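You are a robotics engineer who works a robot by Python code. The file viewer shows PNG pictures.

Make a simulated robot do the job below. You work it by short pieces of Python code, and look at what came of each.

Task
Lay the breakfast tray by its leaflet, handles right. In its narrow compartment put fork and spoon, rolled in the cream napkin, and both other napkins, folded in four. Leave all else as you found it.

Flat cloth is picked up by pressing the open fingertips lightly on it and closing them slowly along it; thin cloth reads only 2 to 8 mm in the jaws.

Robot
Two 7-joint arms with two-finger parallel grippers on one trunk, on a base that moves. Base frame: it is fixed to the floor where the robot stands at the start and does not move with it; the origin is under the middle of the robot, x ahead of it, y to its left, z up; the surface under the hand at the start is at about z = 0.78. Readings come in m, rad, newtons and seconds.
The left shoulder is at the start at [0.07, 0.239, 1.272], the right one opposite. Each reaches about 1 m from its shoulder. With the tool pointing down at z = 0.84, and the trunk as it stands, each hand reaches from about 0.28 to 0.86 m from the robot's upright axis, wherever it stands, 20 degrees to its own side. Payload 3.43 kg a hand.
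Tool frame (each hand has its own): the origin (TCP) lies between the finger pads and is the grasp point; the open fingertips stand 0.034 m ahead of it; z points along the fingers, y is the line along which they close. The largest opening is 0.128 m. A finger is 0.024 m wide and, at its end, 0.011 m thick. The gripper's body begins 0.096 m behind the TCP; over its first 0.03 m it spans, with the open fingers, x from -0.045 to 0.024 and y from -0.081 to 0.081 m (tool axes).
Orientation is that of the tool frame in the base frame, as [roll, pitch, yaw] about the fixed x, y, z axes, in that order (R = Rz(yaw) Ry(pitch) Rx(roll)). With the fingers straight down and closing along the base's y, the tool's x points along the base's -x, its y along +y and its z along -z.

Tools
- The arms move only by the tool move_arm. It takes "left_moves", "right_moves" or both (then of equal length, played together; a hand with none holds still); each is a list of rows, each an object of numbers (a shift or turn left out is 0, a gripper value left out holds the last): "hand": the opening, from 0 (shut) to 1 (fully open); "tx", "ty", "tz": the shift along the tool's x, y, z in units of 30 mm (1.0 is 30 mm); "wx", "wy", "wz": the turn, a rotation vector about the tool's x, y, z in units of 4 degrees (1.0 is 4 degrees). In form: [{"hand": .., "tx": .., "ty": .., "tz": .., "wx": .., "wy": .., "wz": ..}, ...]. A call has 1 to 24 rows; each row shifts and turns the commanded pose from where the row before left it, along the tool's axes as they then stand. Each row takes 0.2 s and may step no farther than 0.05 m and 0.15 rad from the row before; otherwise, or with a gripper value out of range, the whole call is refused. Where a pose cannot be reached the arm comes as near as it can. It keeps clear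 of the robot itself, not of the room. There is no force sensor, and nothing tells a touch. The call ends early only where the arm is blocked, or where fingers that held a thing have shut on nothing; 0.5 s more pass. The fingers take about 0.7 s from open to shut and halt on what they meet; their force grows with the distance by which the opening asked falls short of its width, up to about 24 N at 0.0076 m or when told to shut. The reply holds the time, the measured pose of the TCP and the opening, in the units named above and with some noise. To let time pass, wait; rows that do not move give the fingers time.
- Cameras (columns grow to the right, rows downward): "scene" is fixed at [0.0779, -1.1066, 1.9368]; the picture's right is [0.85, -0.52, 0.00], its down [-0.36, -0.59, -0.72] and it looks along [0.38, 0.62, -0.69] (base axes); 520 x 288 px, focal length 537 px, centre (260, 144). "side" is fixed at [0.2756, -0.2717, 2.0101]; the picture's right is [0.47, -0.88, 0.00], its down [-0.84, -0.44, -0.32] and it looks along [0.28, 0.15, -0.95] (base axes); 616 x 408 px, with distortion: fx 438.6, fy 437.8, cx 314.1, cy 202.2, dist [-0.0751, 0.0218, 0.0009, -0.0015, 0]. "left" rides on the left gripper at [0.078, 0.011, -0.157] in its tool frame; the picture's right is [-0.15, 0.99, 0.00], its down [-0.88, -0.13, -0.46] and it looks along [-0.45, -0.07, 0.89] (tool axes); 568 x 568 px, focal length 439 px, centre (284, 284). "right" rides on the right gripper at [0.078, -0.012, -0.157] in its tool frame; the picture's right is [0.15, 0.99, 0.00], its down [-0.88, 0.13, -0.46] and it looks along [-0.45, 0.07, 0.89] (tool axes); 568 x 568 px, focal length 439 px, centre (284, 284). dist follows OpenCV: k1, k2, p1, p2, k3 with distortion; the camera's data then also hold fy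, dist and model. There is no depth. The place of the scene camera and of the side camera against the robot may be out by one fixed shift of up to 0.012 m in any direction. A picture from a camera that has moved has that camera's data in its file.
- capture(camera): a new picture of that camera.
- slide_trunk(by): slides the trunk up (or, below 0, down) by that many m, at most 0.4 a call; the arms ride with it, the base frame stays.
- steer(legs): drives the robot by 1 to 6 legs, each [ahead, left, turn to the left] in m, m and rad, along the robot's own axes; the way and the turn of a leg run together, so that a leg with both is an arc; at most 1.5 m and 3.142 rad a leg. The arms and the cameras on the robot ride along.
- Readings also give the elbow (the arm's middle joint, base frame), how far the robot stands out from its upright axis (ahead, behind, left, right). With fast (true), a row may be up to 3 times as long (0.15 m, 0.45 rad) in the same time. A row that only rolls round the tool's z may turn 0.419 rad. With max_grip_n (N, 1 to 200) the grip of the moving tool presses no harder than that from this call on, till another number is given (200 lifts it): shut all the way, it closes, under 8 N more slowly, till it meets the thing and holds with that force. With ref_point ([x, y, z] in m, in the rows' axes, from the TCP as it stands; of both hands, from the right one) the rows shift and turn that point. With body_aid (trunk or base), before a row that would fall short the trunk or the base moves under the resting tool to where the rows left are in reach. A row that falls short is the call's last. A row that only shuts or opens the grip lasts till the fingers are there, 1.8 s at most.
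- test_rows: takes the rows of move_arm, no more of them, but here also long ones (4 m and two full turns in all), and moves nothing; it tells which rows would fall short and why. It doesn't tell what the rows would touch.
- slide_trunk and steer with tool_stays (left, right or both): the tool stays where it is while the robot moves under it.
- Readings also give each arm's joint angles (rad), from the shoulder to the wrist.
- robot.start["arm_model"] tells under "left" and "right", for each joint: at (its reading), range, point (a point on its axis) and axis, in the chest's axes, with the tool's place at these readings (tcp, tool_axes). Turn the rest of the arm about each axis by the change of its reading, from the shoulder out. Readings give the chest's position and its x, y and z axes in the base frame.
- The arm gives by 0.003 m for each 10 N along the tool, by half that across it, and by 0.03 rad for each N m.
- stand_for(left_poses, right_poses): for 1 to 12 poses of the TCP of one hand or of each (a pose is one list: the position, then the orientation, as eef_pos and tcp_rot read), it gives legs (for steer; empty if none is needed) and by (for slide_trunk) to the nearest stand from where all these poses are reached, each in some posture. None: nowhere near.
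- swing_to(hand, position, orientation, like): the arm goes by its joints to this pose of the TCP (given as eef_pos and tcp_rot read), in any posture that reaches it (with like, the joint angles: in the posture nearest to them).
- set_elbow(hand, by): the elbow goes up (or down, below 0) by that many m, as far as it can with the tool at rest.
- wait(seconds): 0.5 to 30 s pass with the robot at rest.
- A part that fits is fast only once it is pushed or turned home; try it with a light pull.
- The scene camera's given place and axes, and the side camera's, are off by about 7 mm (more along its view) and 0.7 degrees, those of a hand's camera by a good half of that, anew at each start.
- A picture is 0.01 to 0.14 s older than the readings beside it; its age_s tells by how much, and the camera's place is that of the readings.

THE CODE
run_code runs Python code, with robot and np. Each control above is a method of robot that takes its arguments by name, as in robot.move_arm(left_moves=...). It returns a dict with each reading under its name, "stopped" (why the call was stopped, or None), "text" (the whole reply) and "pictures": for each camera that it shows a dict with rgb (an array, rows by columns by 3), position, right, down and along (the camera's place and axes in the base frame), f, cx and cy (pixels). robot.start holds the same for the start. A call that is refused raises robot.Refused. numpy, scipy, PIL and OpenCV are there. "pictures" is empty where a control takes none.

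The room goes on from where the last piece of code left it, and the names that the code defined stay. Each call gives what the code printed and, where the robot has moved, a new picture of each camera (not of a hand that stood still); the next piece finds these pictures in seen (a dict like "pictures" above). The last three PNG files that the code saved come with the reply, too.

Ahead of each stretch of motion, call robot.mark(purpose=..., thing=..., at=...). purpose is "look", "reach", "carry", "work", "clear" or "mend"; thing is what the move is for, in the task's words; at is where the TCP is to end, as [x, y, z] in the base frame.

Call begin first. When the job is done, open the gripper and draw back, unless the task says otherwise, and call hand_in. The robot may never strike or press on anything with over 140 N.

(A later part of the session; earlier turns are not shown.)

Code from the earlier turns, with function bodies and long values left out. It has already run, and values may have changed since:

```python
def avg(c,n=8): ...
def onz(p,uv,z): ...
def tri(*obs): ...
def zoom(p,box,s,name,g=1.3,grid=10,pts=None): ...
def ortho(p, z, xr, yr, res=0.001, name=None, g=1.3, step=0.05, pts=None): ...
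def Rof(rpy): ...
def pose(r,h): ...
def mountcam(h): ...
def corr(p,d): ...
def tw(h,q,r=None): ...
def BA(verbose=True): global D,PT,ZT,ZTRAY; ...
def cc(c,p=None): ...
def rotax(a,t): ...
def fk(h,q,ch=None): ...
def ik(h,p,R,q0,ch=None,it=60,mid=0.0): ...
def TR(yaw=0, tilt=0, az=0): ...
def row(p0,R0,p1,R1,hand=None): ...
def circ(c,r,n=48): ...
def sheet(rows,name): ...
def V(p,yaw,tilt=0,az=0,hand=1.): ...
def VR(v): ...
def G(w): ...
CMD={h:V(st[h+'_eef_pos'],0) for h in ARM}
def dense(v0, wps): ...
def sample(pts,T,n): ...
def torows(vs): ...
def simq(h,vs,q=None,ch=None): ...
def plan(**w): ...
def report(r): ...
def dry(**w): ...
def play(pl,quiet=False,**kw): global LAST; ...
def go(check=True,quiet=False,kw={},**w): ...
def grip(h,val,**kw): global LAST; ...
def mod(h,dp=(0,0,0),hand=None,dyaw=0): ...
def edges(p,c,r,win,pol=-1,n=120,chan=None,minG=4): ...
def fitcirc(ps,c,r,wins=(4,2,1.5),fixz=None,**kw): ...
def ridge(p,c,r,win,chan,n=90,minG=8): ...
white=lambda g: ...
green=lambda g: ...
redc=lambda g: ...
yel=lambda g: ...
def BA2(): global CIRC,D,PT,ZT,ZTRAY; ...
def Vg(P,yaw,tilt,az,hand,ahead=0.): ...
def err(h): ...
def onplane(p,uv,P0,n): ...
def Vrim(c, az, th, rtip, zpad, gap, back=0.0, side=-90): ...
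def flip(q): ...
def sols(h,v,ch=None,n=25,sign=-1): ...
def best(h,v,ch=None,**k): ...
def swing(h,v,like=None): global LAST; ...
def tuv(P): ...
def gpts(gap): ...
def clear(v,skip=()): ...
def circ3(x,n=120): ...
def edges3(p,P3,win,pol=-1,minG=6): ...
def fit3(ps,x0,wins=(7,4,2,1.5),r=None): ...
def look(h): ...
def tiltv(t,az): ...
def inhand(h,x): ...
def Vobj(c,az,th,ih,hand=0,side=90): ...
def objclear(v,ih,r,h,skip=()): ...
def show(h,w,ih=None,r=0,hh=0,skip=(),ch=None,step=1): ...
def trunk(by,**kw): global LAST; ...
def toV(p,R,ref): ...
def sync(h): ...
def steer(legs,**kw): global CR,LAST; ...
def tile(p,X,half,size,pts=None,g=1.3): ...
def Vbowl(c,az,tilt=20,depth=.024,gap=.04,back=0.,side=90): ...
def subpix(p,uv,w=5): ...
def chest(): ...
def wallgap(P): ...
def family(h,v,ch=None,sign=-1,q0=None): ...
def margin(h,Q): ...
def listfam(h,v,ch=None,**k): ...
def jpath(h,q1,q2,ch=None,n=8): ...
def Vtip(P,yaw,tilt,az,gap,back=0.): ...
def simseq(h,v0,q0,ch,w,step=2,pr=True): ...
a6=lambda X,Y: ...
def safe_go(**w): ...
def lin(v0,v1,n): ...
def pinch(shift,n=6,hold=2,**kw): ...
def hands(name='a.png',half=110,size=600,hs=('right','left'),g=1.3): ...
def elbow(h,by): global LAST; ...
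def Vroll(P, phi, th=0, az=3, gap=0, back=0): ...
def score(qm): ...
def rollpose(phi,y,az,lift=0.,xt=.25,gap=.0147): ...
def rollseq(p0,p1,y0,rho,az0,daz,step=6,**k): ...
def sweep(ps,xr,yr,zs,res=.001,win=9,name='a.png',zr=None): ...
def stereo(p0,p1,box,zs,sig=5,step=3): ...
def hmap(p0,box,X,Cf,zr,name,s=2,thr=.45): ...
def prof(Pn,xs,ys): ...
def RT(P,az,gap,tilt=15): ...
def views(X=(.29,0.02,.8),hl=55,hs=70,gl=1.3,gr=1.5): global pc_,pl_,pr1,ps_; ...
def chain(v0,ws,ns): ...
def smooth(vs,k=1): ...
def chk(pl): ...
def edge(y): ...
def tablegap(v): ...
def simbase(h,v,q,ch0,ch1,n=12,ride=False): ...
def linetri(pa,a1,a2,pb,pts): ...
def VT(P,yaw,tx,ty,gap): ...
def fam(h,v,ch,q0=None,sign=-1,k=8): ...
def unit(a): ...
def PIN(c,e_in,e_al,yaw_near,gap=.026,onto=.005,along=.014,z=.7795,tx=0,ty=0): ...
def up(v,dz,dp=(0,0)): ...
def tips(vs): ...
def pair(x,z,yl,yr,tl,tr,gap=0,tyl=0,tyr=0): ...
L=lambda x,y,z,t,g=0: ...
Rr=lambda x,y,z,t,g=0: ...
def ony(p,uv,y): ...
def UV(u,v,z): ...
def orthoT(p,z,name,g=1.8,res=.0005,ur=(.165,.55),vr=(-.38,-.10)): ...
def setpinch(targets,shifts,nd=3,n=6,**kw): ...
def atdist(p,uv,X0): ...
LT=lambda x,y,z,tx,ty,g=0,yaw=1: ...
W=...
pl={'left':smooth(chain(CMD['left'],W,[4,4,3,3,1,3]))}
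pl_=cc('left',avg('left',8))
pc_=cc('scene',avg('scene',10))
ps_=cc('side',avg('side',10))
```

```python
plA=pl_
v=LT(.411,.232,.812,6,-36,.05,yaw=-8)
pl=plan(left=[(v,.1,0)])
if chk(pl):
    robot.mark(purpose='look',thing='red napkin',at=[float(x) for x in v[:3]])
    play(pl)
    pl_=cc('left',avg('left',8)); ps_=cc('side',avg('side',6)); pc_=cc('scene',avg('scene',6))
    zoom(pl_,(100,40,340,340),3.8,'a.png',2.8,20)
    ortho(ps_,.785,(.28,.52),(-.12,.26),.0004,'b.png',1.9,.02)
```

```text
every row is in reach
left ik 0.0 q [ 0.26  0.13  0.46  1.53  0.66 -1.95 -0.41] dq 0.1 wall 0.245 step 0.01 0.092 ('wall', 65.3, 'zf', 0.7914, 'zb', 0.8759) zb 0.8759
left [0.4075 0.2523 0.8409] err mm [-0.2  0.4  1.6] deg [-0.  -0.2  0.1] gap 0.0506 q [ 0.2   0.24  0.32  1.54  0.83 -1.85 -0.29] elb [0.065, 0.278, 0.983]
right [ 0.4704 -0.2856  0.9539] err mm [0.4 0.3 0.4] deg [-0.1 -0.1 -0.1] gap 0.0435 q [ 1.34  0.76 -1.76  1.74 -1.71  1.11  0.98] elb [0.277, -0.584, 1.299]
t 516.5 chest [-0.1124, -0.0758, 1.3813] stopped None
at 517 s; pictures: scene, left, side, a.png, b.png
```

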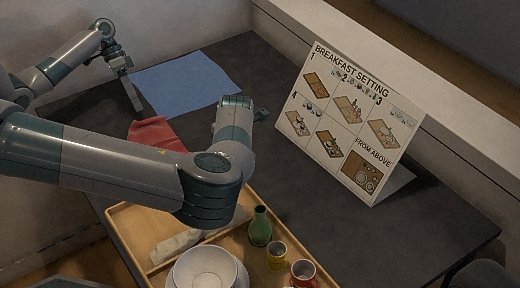

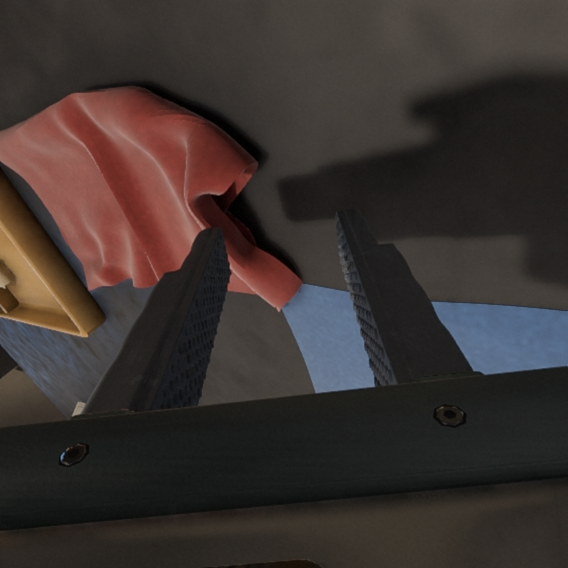

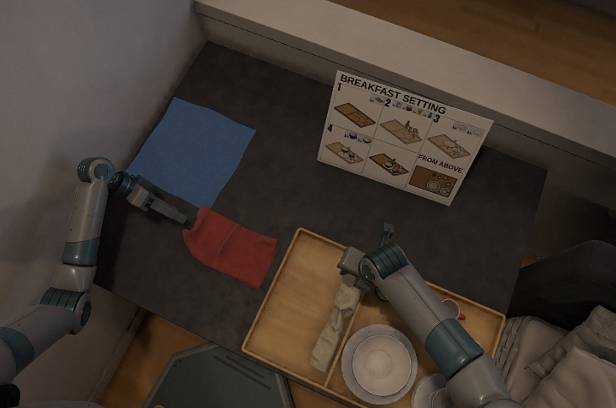

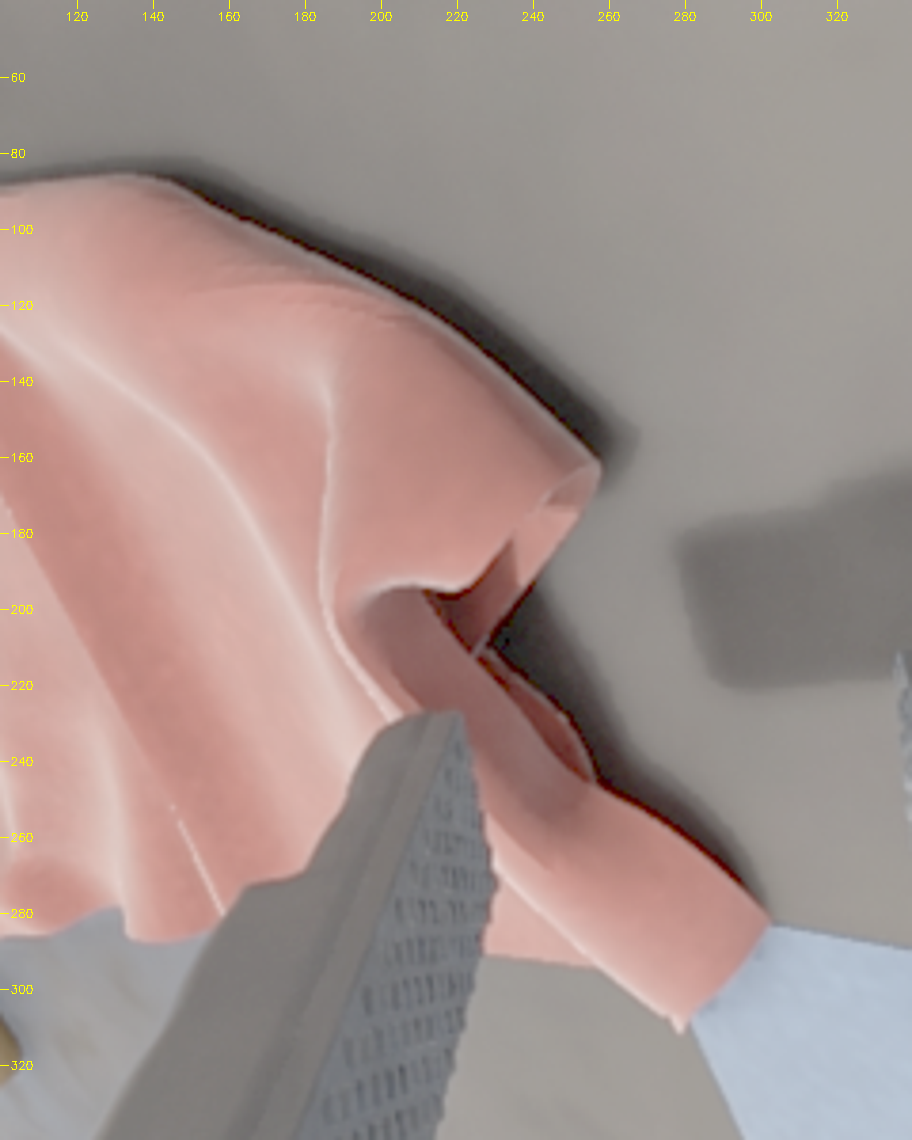

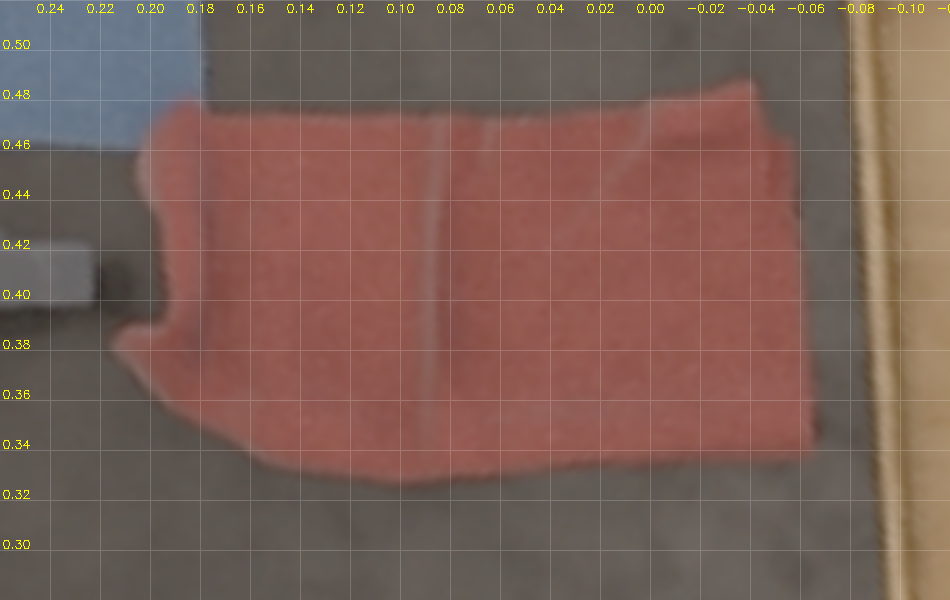

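```python
for n_,a_,b_ in [('crease end',(329,151),(257,162)),('bottom kink',(277,195),(226,211)),('top notch',(275,192),(203,195)),('far tip',(294,318),(279,311)),('top edge',(292,239),(250,243)),('lobe',(327,275),(302,281)),('ridge',(253,190),(185,185))]:
    X,e=tri((plA,a_),(pl_,b_)); print(n_,X.round(4),e)
for uv in [(226,211),(248,228),(256,244)]: print(uv,[onz(pl_,uv,z).round(3) for z in (.78,.786,.792)])
X,Cf=stereo(plA,pl_,(150,60,335,320),np.arange(.776,.825,.001),sig=6)
hmap(plA,(150,60,335,320),X,Cf,(.776,.82),'a.png',s=3,thr=.3)
```

```text
crease end [0.3806 0.2119 0.7901] [array([-0.1, -0.6]), array([0.2, 0.6])]
bottom kink [0.4006 0.1844 0.796 ] [array([1.3, 4.9]), array([-1.2, -4.6])]
top notch [0.3906 0.1836 0.8064] [array([-0.9, -4.1]), array([0.9, 3.8])]
far tip [0.4806 0.1841 0.7877] [array([-0.1, -0.3]), array([0. , 0.3])]
top edge [0.425  0.1889 0.7931] [array([0.2, 0.6]), array([-0.1, -0.6])]
lobe [0.4569 0.2069 0.7823] [array([0.4, 1.3]), array([-0.2, -1.4])]
ridge [0.3863 0.1734 0.8069] [array([-1.6, -8. ]), array([1.7, 7.2])]
(226, 211) [array([0.412, 0.165, 0.78 ]), array([0.409, 0.172, 0.786]), array([0.406, 0.179, 0.792])]
(248, 228) [array([0.424, 0.178, 0.78 ]), array([0.42 , 0.184, 0.786]), array([0.416, 0.191, 0.792])]
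(256, 244) [array([0.435, 0.179, 0.78 ]), array([0.431, 0.185, 0.786]), array([0.427, 0.192, 0.792])]
at 517 s; pictures: a.png
```

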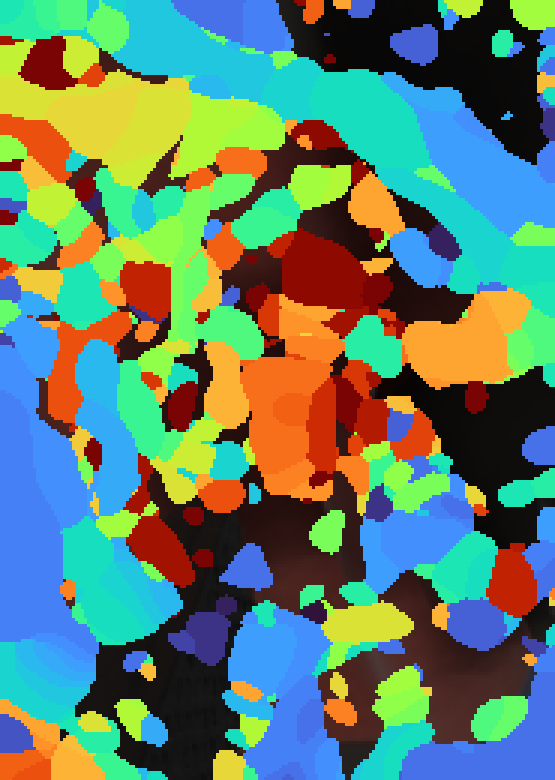

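```python
a=LT(.413,.183,.7792,1.5,0,.040,yaw=0); a2=a.copy(); a2[1]-=.018; a2[6]=0
h=LT(.412,.192,.822,4,-6,.044,yaw=-1)
pl={'left':np.vstack([smooth(chain(CMD['left'],[h,up(a,.018),a],[6,3,3])),a,lin(a,a2,8)[1:],a2,a2])}
if chk(pl):
    robot.mark(purpose='mend',thing='red napkin',at=[float(x) for x in a[:3]])
    play(pl,max_grip_n=8)
    views((.40,0.15,.80),hl=45,hs=45,gl=2.2,gr=1.7)
```

```text
every row is in reach
left ik 0.0001 q [ 0.23  0.12 -0.14  1.69  0.14 -1.87  0.15] dq 0.09 wall 0.201 step 0.01 0.089 ('wall', 65.3, 'zf', 0.7914, 'zb', 0.8759) zb 0.8759
left [0.4124 0.166  0.8166] err mm [0.3 1.  3.4] deg [0.  0.1 0.1] gap 0.0069 q [ 0.24  0.2  -0.23  1.7   0.25 -1.86  0.26] elb [0.082, 0.243, 0.98]
right [ 0.4703 -0.286   0.954 ] err mm [ 0.3 -0.1  0.5] deg [ 0.  -0.1 -0.1] gap 0.0435 q [ 1.34  0.76 -1.76  1.74 -1.71  1.11  0.98] elb [0.278, -0.584, 1.299]
t 521.3 chest [-0.113, -0.0764, 1.3817] stopped None
at 521 s; pictures: scene, left, side, a.png
```

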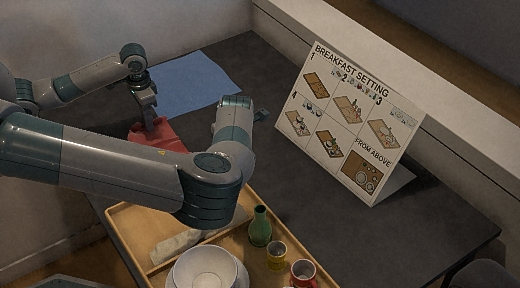

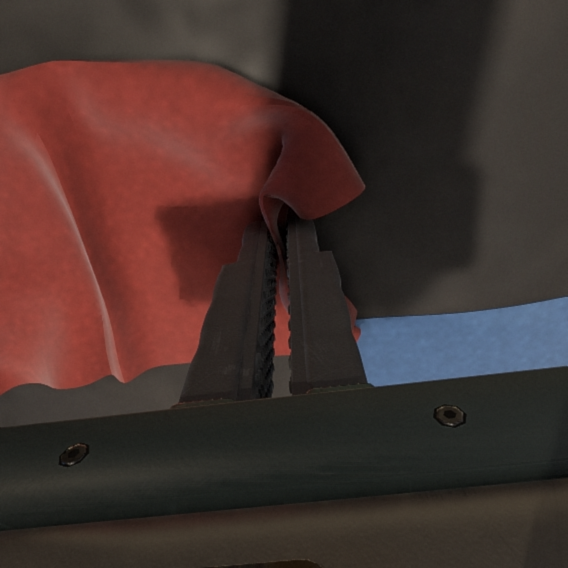

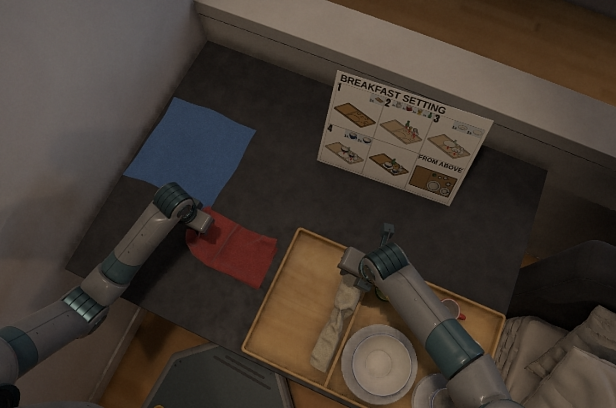

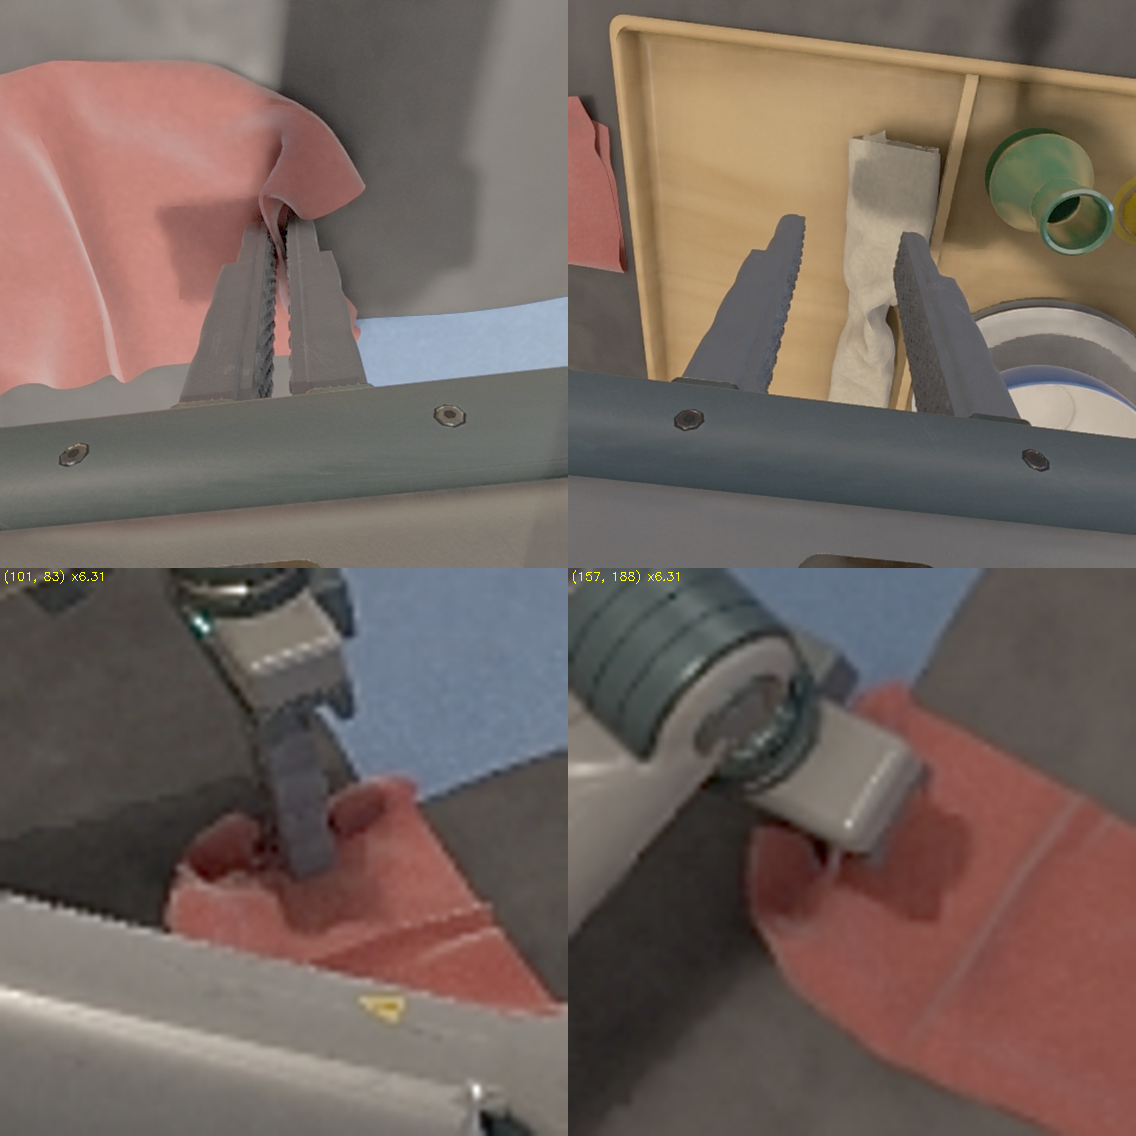

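```python
W=[LT(.412,.158,.812,6,0),LT(.412,.122,.855,13,4),LT(.412,.062,.868,15,11)]
pl={'left':smooth(chain(CMD['left'],W,[3,4,4]),2)}
if chk(pl):
    robot.mark(purpose='work',thing='red napkin',at=[float(x) for x in W[-1][:3]])
    play(pl,max_grip_n=8)
    views((.40,0.07,.81),hl=45,hs=45,gl=2.0,gr=1.7)
```

```text
every row is in reach
left ik 0.0001 q [ 0.25  0.05 -0.5   1.94 -0.15 -1.99  0.43] dq 0.07 wall 0.238 step 0.016 0.034 ('rim3', 148.0, 'zf', 0.8649, 'zb', 0.9732) zb 0.9085
left [0.4028 0.0553 0.9006] err mm [-0.5 -0.3  0.4] deg [-0.  -0.1  0.1] gap 0.0023 q [ 0.25  0.06 -0.51  1.96 -0.13 -2.    0.46] elb [0.084, 0.176, 0.973]
right [ 0.4705 -0.2865  0.9538] err mm [ 0.5 -0.6  0.3] deg [ 0.  -0.1 -0.1] gap 0.0435 q [ 1.34  0.76 -1.76  1.74 -1.71  1.11  0.98] elb [0.278, -0.584, 1.299]
t 524.1 chest [-0.1123, -0.0772, 1.3817] stopped None
at 524 s; pictures: scene, left, side, a.png
```

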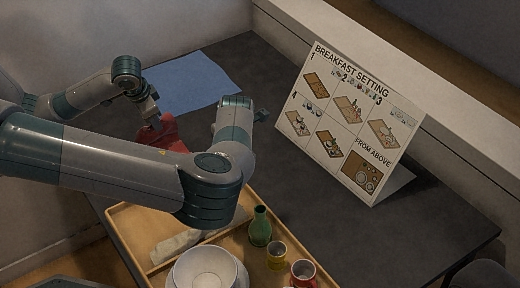

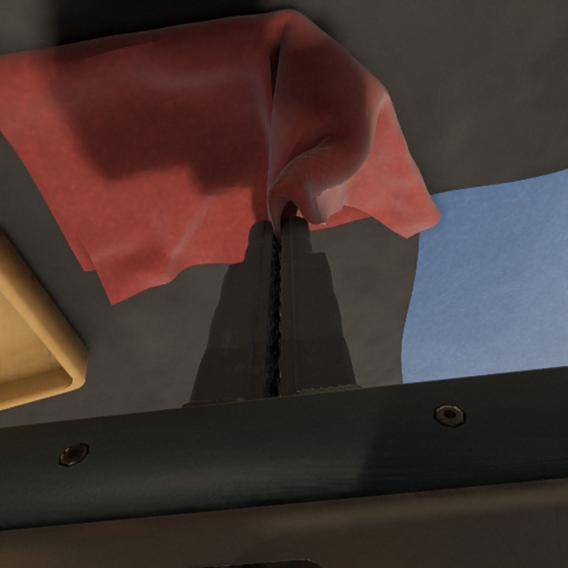

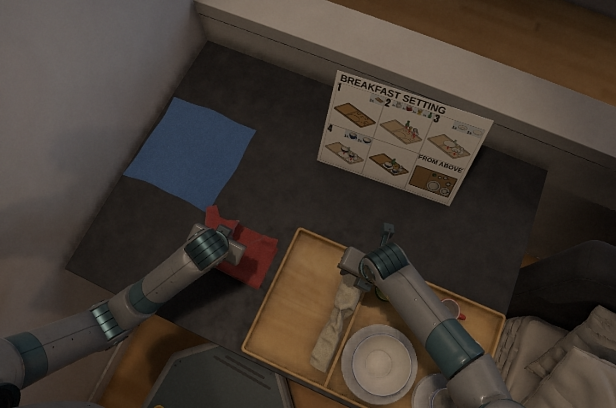

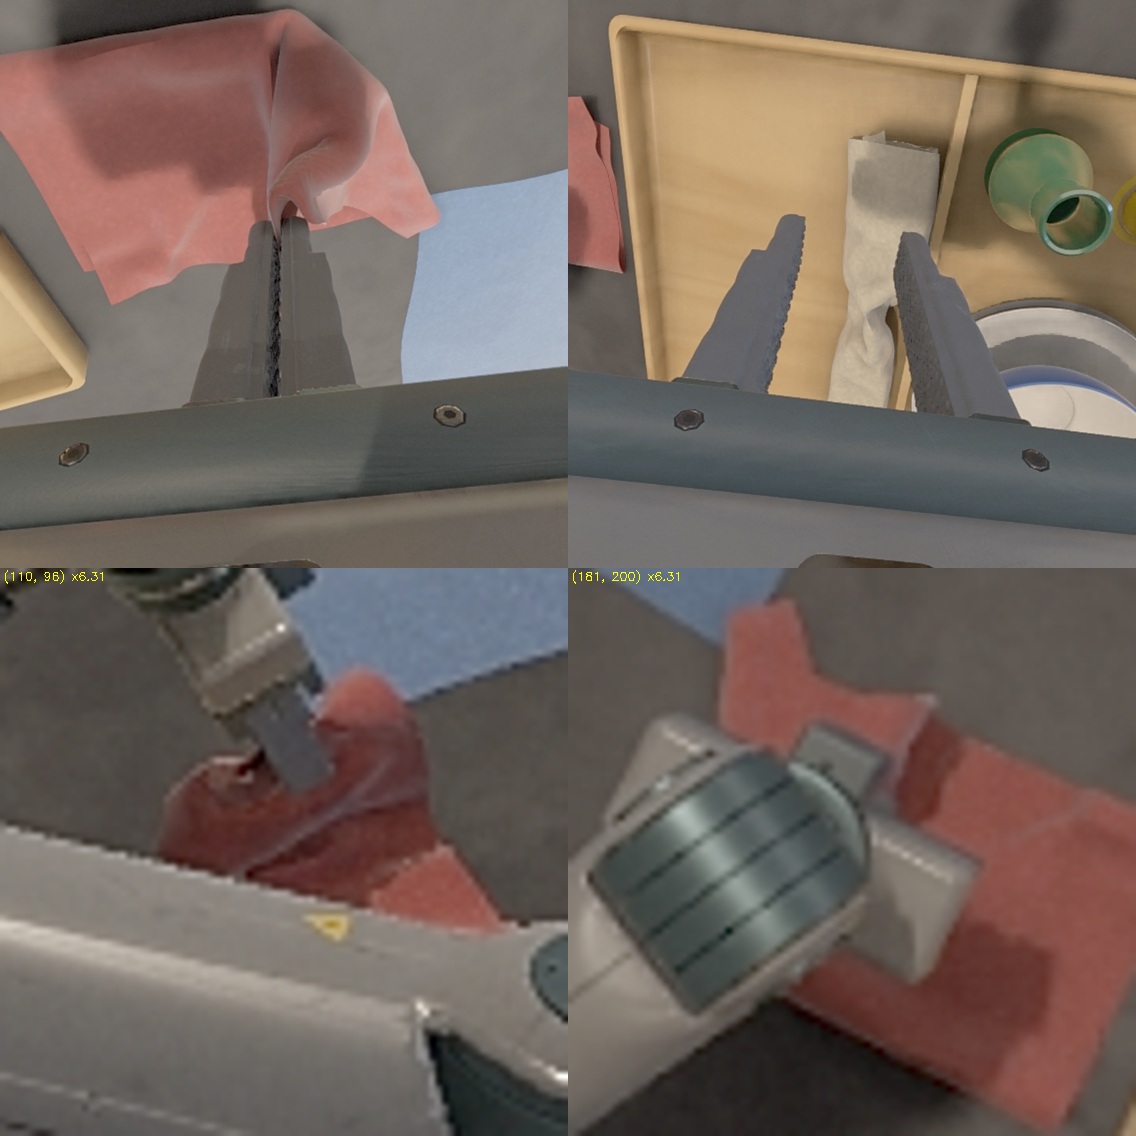

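```python
def two(xl,xr,y,z,tl,tr,ty=0,g=0,yaw=0,dy=0): return VT((xl,y,z),yaw,tl,ty,g),VT((xr,y+dy,z),180+yaw,tr,ty,g)
seq=[(LT(.36,.10,.85,15,0,.03),VT((.50,-.05,.88),180,0,0,.03)),two(.345,.464,.08,.83,12,0,g=.03),two(.345,.464,.08,.78,6,0,g=.03),two(.345,.464,.08,.86,16,-6),two(.36,.479,.05,.97,30,-10),two(.40,.519,-.07,.96,30,-10),two(.405,.524,-.15,.88,22,-8),two(.41,.525,-.24,.80,10,-5)]
vl=chain(CMD['left'],[s_[0] for s_ in seq],[3]*8); vr=chain(CMD['right'],[s_[1] for s_ in seq],[3]*8)
print(robot.test_rows(left_moves=torows(vl),right_moves=torows(vr))['text'])
for h,vs in [('left',vl),('right',vr)]:
    Q,E,EL=simq(h,vs); print(h); print(np.c_[Q,E,EL].round(2)[::3])
```

```text
every row is in reach
left
[[ 0.24  0.05 -0.49  1.94 -0.15 -1.99  0.43  0.    0.08  0.17  0.97]
 [ 0.06  0.14 -0.32  2.12  0.07 -1.89  0.38  0.    0.01  0.21  0.96]
 [ 0.05  0.12 -0.36  2.08  0.05 -1.89  0.38  0.    0.    0.2   0.96]
 [ 0.07  0.11 -0.34  1.91  0.09 -1.84  0.37  0.    0.01  0.2   0.96]
 [ 0.04  0.12 -0.37  2.18  0.03 -1.91  0.39  0.    0.    0.2   0.96]
 [ 0.07 -0.03 -0.4   2.41 -0.22 -1.99  0.25  0.    0.01  0.14  0.96]
 [ 0.15 -0.2  -0.58  2.14 -0.39 -1.89  0.37  0.    0.04  0.06  0.97]
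 [ 0.16 -0.31 -0.6   1.79 -0.39 -1.76  0.48  0.    0.04  0.02  0.99]
 [ 0.36 -0.38 -0.66  1.27 -0.18 -1.66  0.71  0.    0.11 -0.01  1.03]]
right
[[ 1.33  0.75 -1.76  1.72 -1.71  1.11  0.96  0.    0.28 -0.58  1.3 ]
 [ 1.3   0.13 -1.8   1.31 -1.77  1.25  1.24  0.    0.37 -0.34  1.26]
 [ 1.19 -0.17 -1.82  1.   -1.8   1.23  1.26  0.    0.34 -0.21  1.22]
 [ 1.11 -0.22 -1.84  0.85 -1.82  1.16  1.18  0.    0.32 -0.19  1.19]
 [ 1.22 -0.18 -1.76  0.93 -1.69  1.31  1.16  0.    0.34 -0.2   1.23]
 [ 1.37 -0.09 -1.66  1.07 -1.55  1.48  1.16  0.    0.37 -0.24  1.29]
 [ 1.37  0.14 -1.66  1.16 -1.56  1.47  1.03  0.    0.37 -0.34  1.29]
 [ 1.28  0.27 -1.71  1.19 -1.64  1.34  0.95  0.    0.36 -0.4   1.26]
 [ 1.17  0.39 -1.75  1.17 -1.73  1.19  0.84  0.    0.33 -0.45  1.22]]
at 524 s; pictures: scene, side
```

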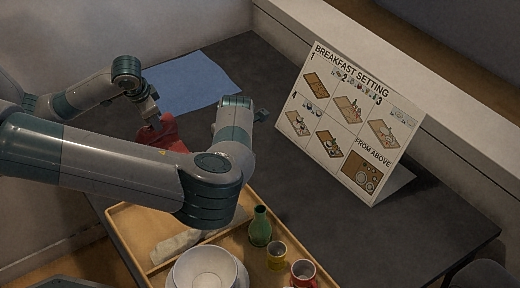

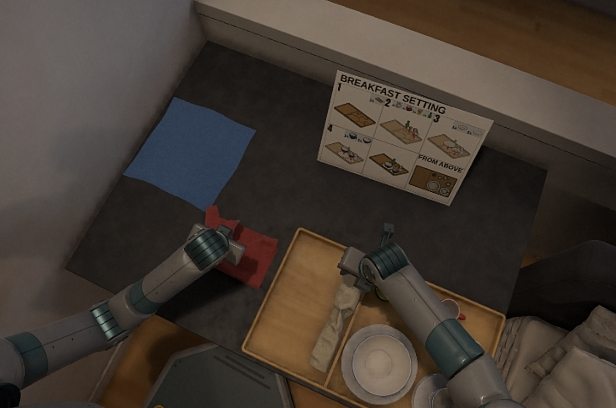

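```python
W=[LT(.412,.125,.853,13,3),LT(.411,.163,.815,6,0),LT(.411,.172,.786,2,0),LT(.411,.188,.7845,2,1,.034),LT(.411,.190,.784,2,1,.034),LT(.411,.243,.783,2,4,.034),LT(.405,.245,.81,5,0,.034),LT(.385,.19,.86,14,-4,.036)]
pl={'left':smooth(chain(CMD['left'],W,[4,4,3,3,1,7,2,4]))}
if chk(pl):
    robot.mark(purpose='mend',thing='red napkin',at=[float(x) for x in W[5][:3]])
    play(pl,max_grip_n=8)
    views((.40,0.12,.80),hl=45,hs=55,gl=2.0,gr=1.7)
    ortho(pl_,.782,(.30,.50),(-.02,.26),.0003,'c.png',2.1,.01)
```

```text
every row is in reach
left ik 0.0002 q [ 0.09  0.25 -0.08  2.08  0.31 -1.87  0.24] dq 0.07 wall 0.194 step 0.019 0.043 ('rim3', 148.0, 'zf', 0.8649, 'zb', 0.9732) zb 0.908
left [0.3759 0.1929 0.8931] err mm [-0.9  0.6  0.2] deg [ 0.1 -0.1  0.1] gap 0.0367 q [ 0.09  0.27 -0.1   2.09  0.33 -1.87  0.27] elb [0.019, 0.275, 0.972]
right [ 0.4707 -0.2856  0.9538] err mm [0.7 0.3 0.3] deg [-0.1  0.  -0.1] gap 0.0435 q [ 1.34  0.76 -1.76  1.74 -1.71  1.11  0.98] elb [0.278, -0.584, 1.299]
t 531.1 chest [-0.1126, -0.0758, 1.3817] stopped None
at 531 s; pictures: scene, left, side, a.png, c.png
```

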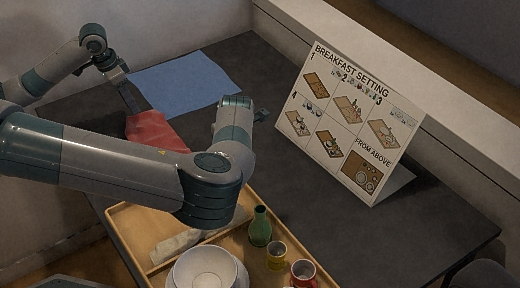

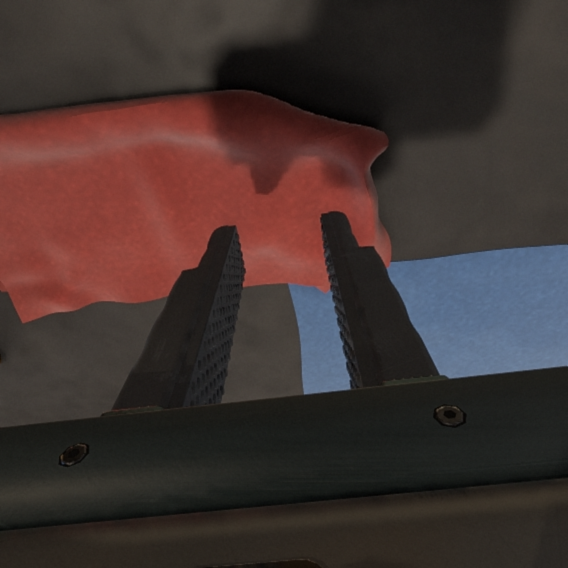

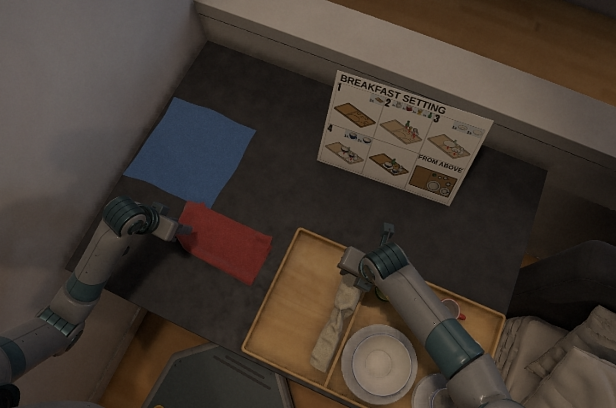

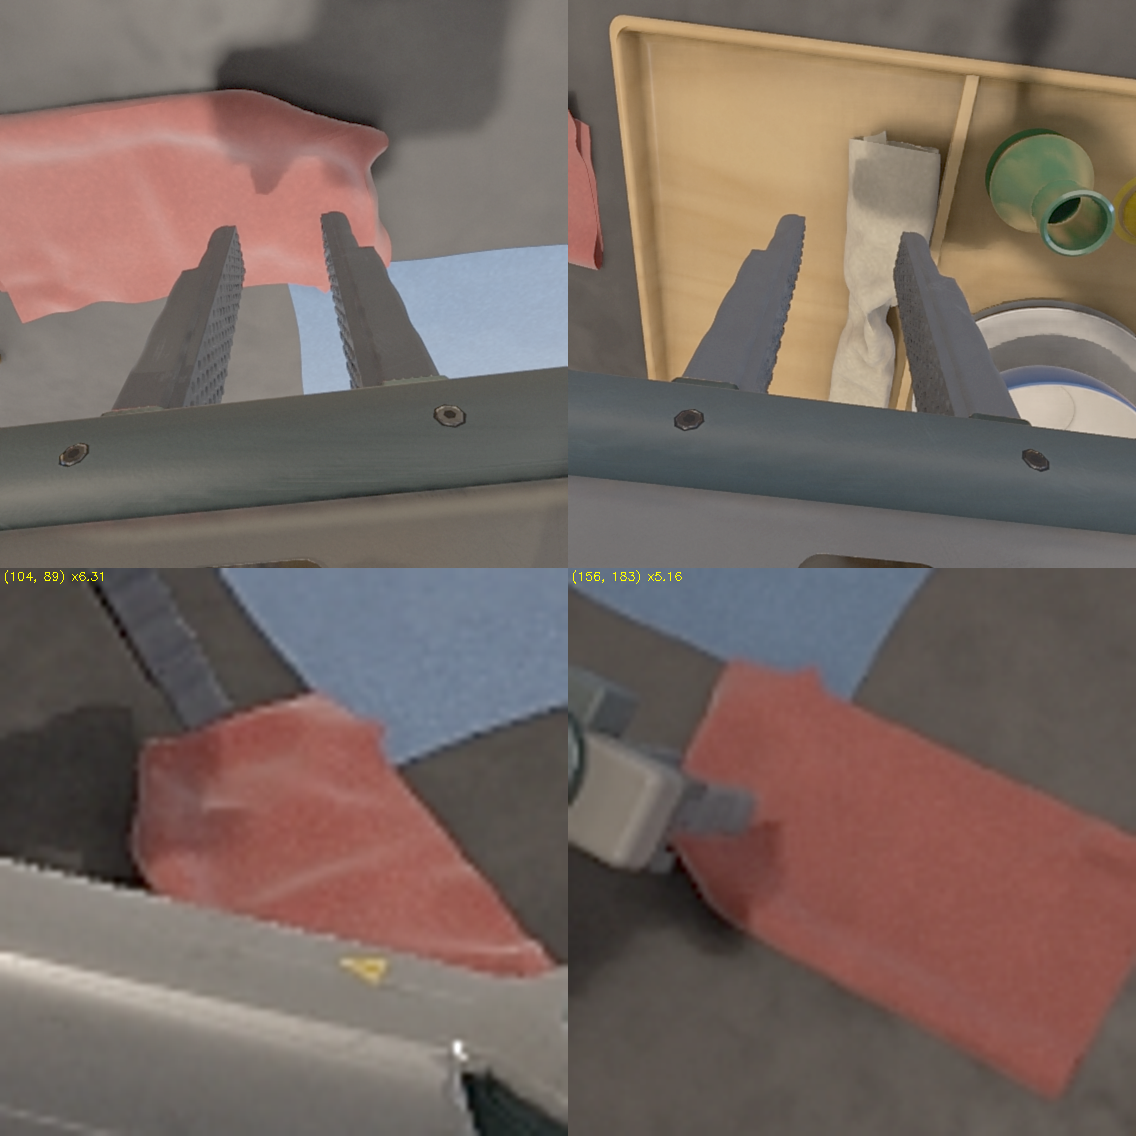

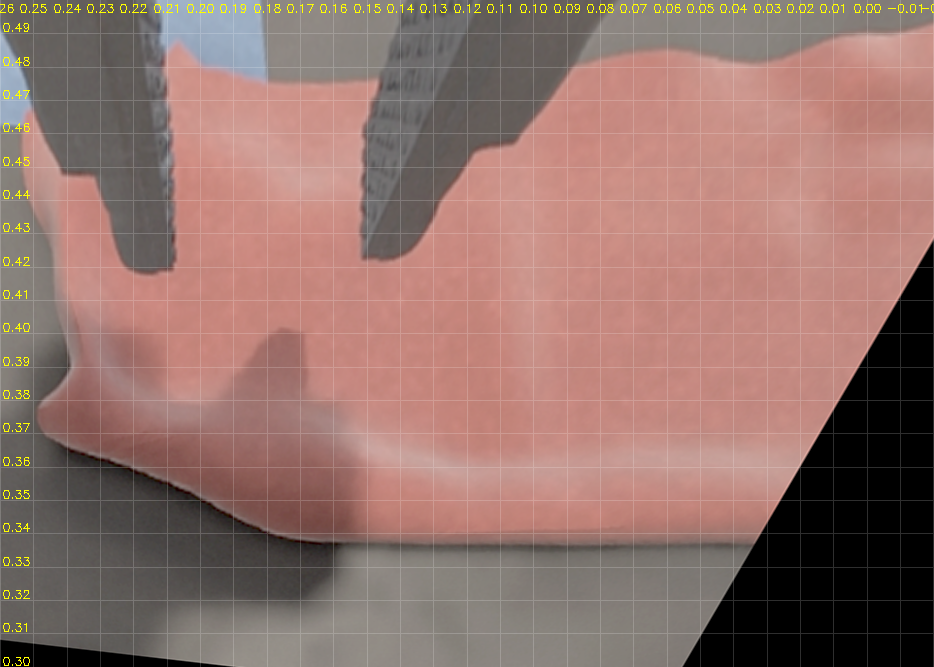

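```python
ps_=cc('side',avg('side',10)); pl_=cc('left',avg('left',5)); pr1=cc('right',avg('right',5))
ortho(ps_,.782,(.30,.52),(-.08,.29),.00035,'a.png',2.0,.02)
ortho(pr1,.782,(.30,.52),(-.10,.06),.0003,'b.png',2.0,.02)
zoom(pl_,(0,230,200,340),5.5,'c.png',2.4,20)
```

```text
at 531 s; pictures: a.png, b.png, c.png
```

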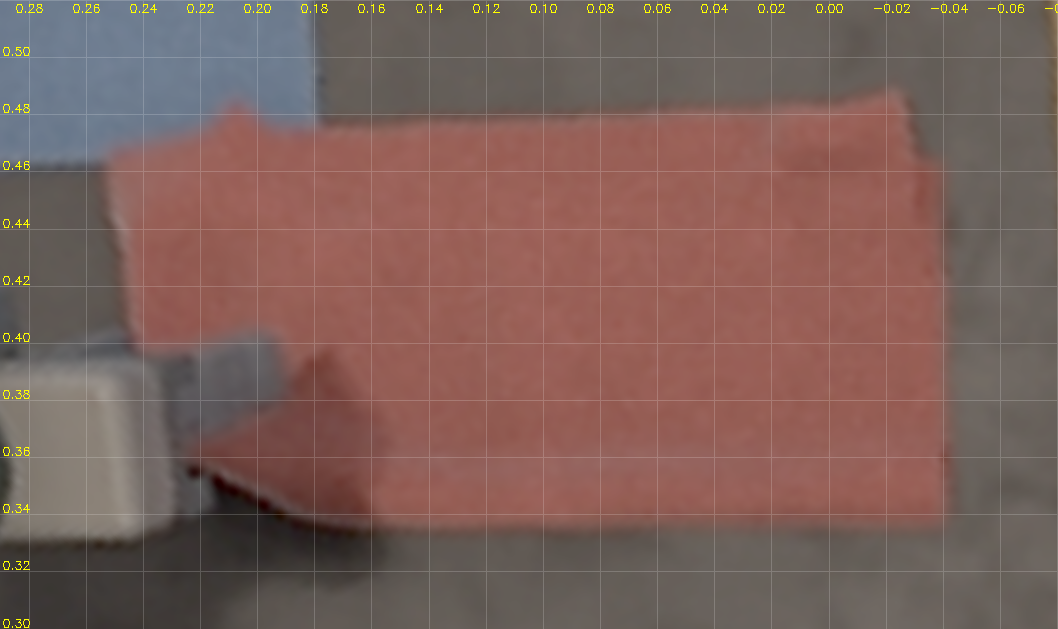

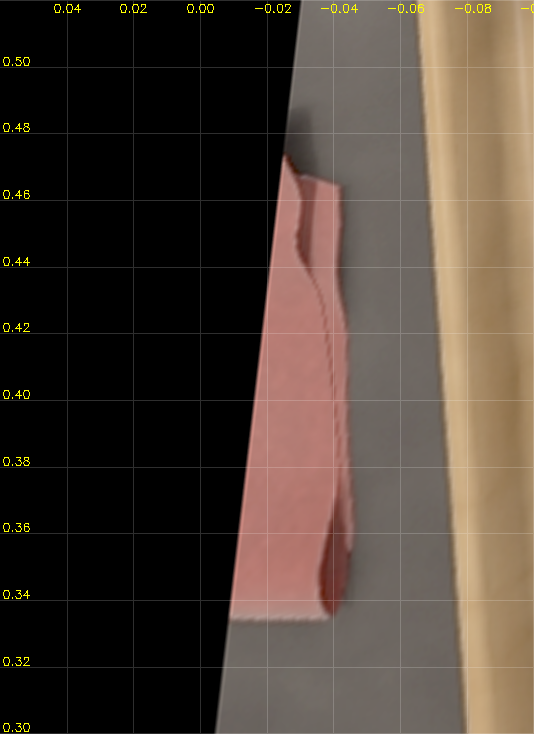

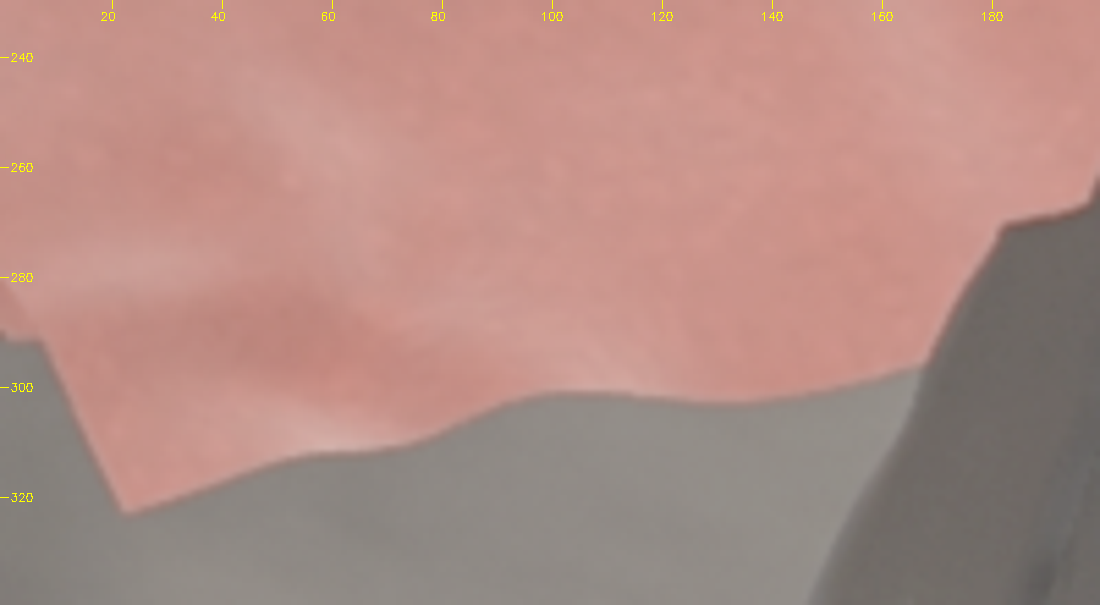

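```python
def handgap(vl,vr):
    A=vl[:3]+gpts(vl[6]*.128)[0]@VR(vl).T; B=vr[:3]+gpts(vr[6]*.128)[0]@VR(vr).T
    from scipy.spatial import cKDTree
    return cKDTree(A).query(B)[0].min()
yc=.105
W=[LT(.374,yc+.012,.82,8,0,.04,0),LT(.373,yc,.795,5,0,.04,0),LT(.373,yc,.7798,4,0,.04,0),LT(.372,yc,.7798,4,0,.04,0),LT(.347,yc,.7798,4,0,.04,0)]
vl=smooth(chain(CMD['left'],W,[4,2,2,1,5]))
rh=VT((.468,yc,.815),180,-5,0,.04)
vr=smooth(chain(CMD['right'],[VT((.49,-.10,.90),180,-3,5,.042),VT((.485,.05,.855),180,-5,0,.04),rh],[5,5,4]),2)
pl={'left':vl,'right':vr}; print([round(handgap(a_,b_),3) for a_,b_ in zip(vl,vr)])
if chk(pl):
    robot.mark(purpose='work',thing='red napkin',at=[float(x) for x in W[-1][:3]])
    play(pl,max_grip_n=8)
    views((.40,0.10,.80),hl=45,hs=55,gl=2.0,gr=2.0)
    ortho(pr1,.781,(.40,.52),(-.02,.24),.00025,'c.png',2.3,.01)
```

```text
[np.float64(0.382), np.float64(0.323), np.float64(0.265), np.float64(0.209), np.float64(0.159), np.float64(0.122), np.float64(0.096), np.float64(0.076), np.float64(0.056), np.float64(0.046), np.float64(0.046), np.float64(0.049), np.float64(0.051), np.float64(0.052), np.float64(0.05)]
every row is in reach
left ik 0.0001 q [ 0.09  0.14 -0.31  1.89  0.14 -1.87  0.35] dq 0.05 wall 0.203 step 0.021 0.032 ('rim3', 155.5, 'zf', 0.781, 'zb', 0.9078) zb 0.9078
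right ik 0.0 q [ 1.15 -0.31 -1.8   0.68 -1.68  1.24  1.04] dq 0.11 wall 0.649 step 0.037 0.021 ('vneck', 55.2, 'zf', 0.9162, 'zb', 1.0367) zb 0.9424
left [0.3453 0.1063 0.8162] err mm [0.7 1.3 2.5] deg [ 0.  -0.4  0. ] gap 0.0399 q [ 0.08  0.14 -0.31  1.92  0.14 -1.87  0.35] elb [0.018, 0.216, 0.96]
right [0.4716 0.1063 0.8493] err mm [0.6 1.3 0.4] deg [-0.1 -0.   0.1] gap 0.0405 q [ 1.15 -0.3  -1.79  0.7  -1.7   1.25  1.06] elb [0.315, -0.157, 1.212]
t 534.5 chest [-0.1129, -0.074, 1.3809] stopped None
at 535 s; pictures: scene, right, left, side, a.png, c.png
```

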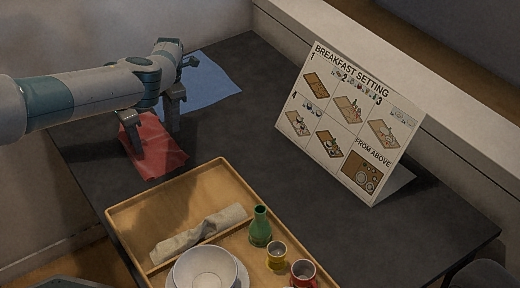

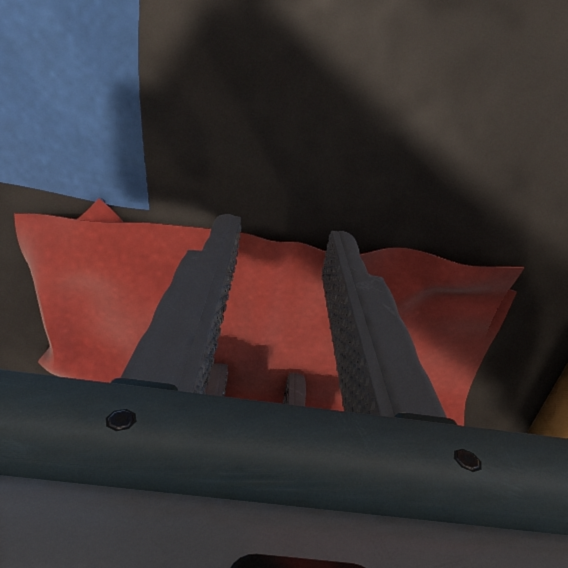

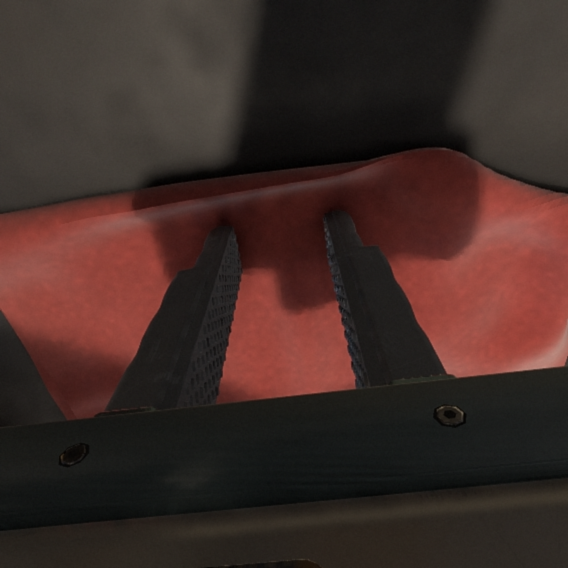

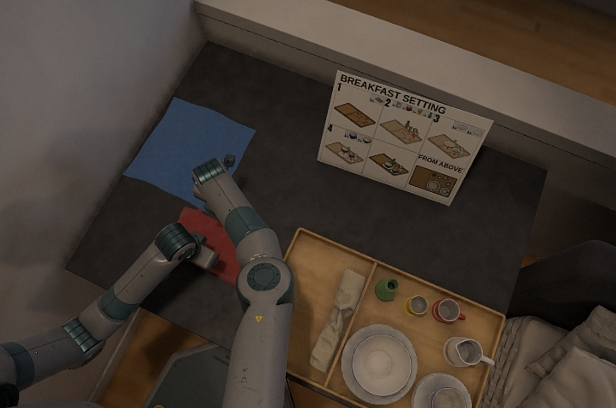

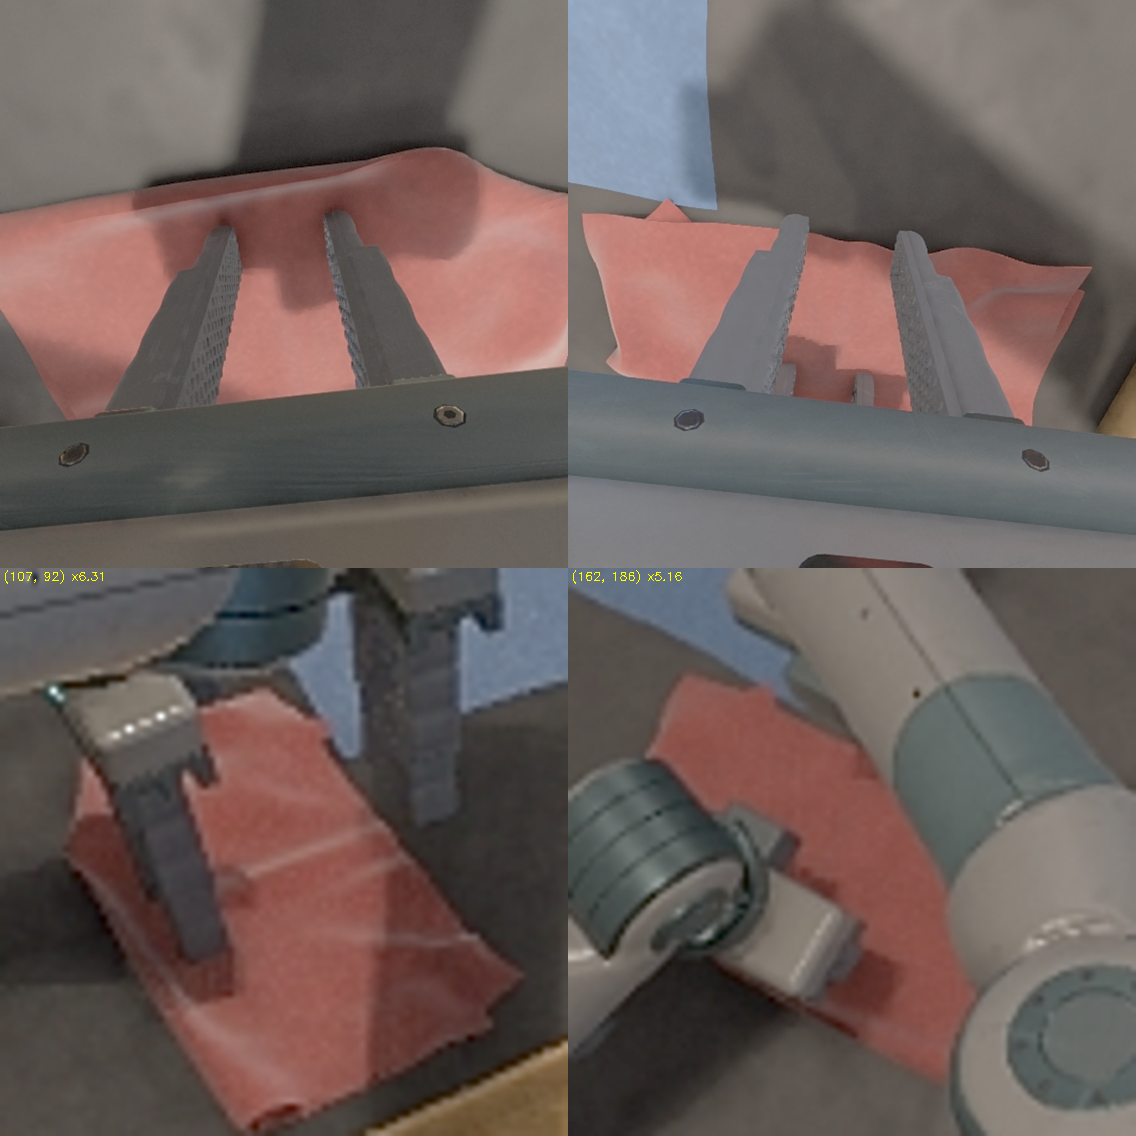

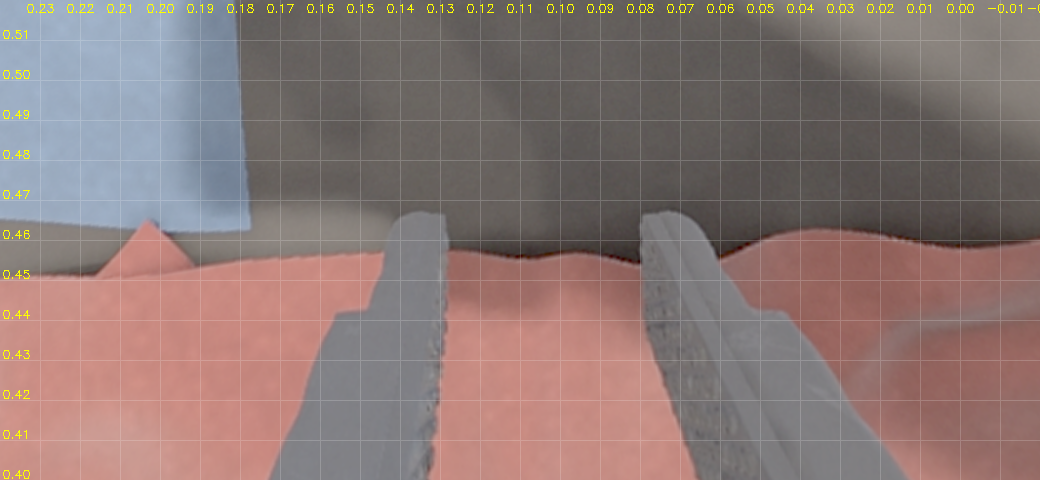

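```python
a=CMD['left'].copy(); a2=a.copy(); a2[6]=0
b=LT(.345,yc,.790,5,0,0,0); c2=LT(.322,yc,.791,7,0,0,0)
pl={'left':np.vstack([lin(a,a2,8),a2,a2,smooth(chain(a2,[b,c2],[2,5]))[1:]])}
if chk(pl):
    robot.mark(purpose='work',thing='red napkin',at=[float(x) for x in c2[:3]])
    play(pl,max_grip_n=8)
    views((.40,0.10,.80),hl=45,hs=55,gl=2.0,gr=2.0)
    ortho(pr1,.781,(.38,.50),(-.05,.26),.0003,'c.png',2.3,.01)
```

```text
every row is in reach
left ik 0.0001 q [ 0.02  0.16 -0.33  2.02  0.12 -1.86  0.37] dq 0.02 wall 0.252 step 0.005 0.009 ('rim3', 156.9, 'zf', 0.781, 'zb', 0.9078) zb 0.9078
left [0.3171 0.1066 0.8247] err mm [-0.8  1.6 -0. ] deg [ 0.2 -0.2 -0.2] gap 0.0021 q [ 0.    0.16 -0.33  2.03  0.11 -1.86  0.37] elb [-0.015, 0.223, 0.957]
right [0.4716 0.1069 0.8494] err mm [0.6 1.9 0.5] deg [-0.1 -0.1  0. ] gap 0.0405 q [ 1.15 -0.3  -1.79  0.7  -1.7   1.25  1.06] elb [0.315, -0.157, 1.212]
t 540.8 chest [-0.1128, -0.0737, 1.3808] stopped None
at 541 s; pictures: scene, left, side, a.png, c.png
```

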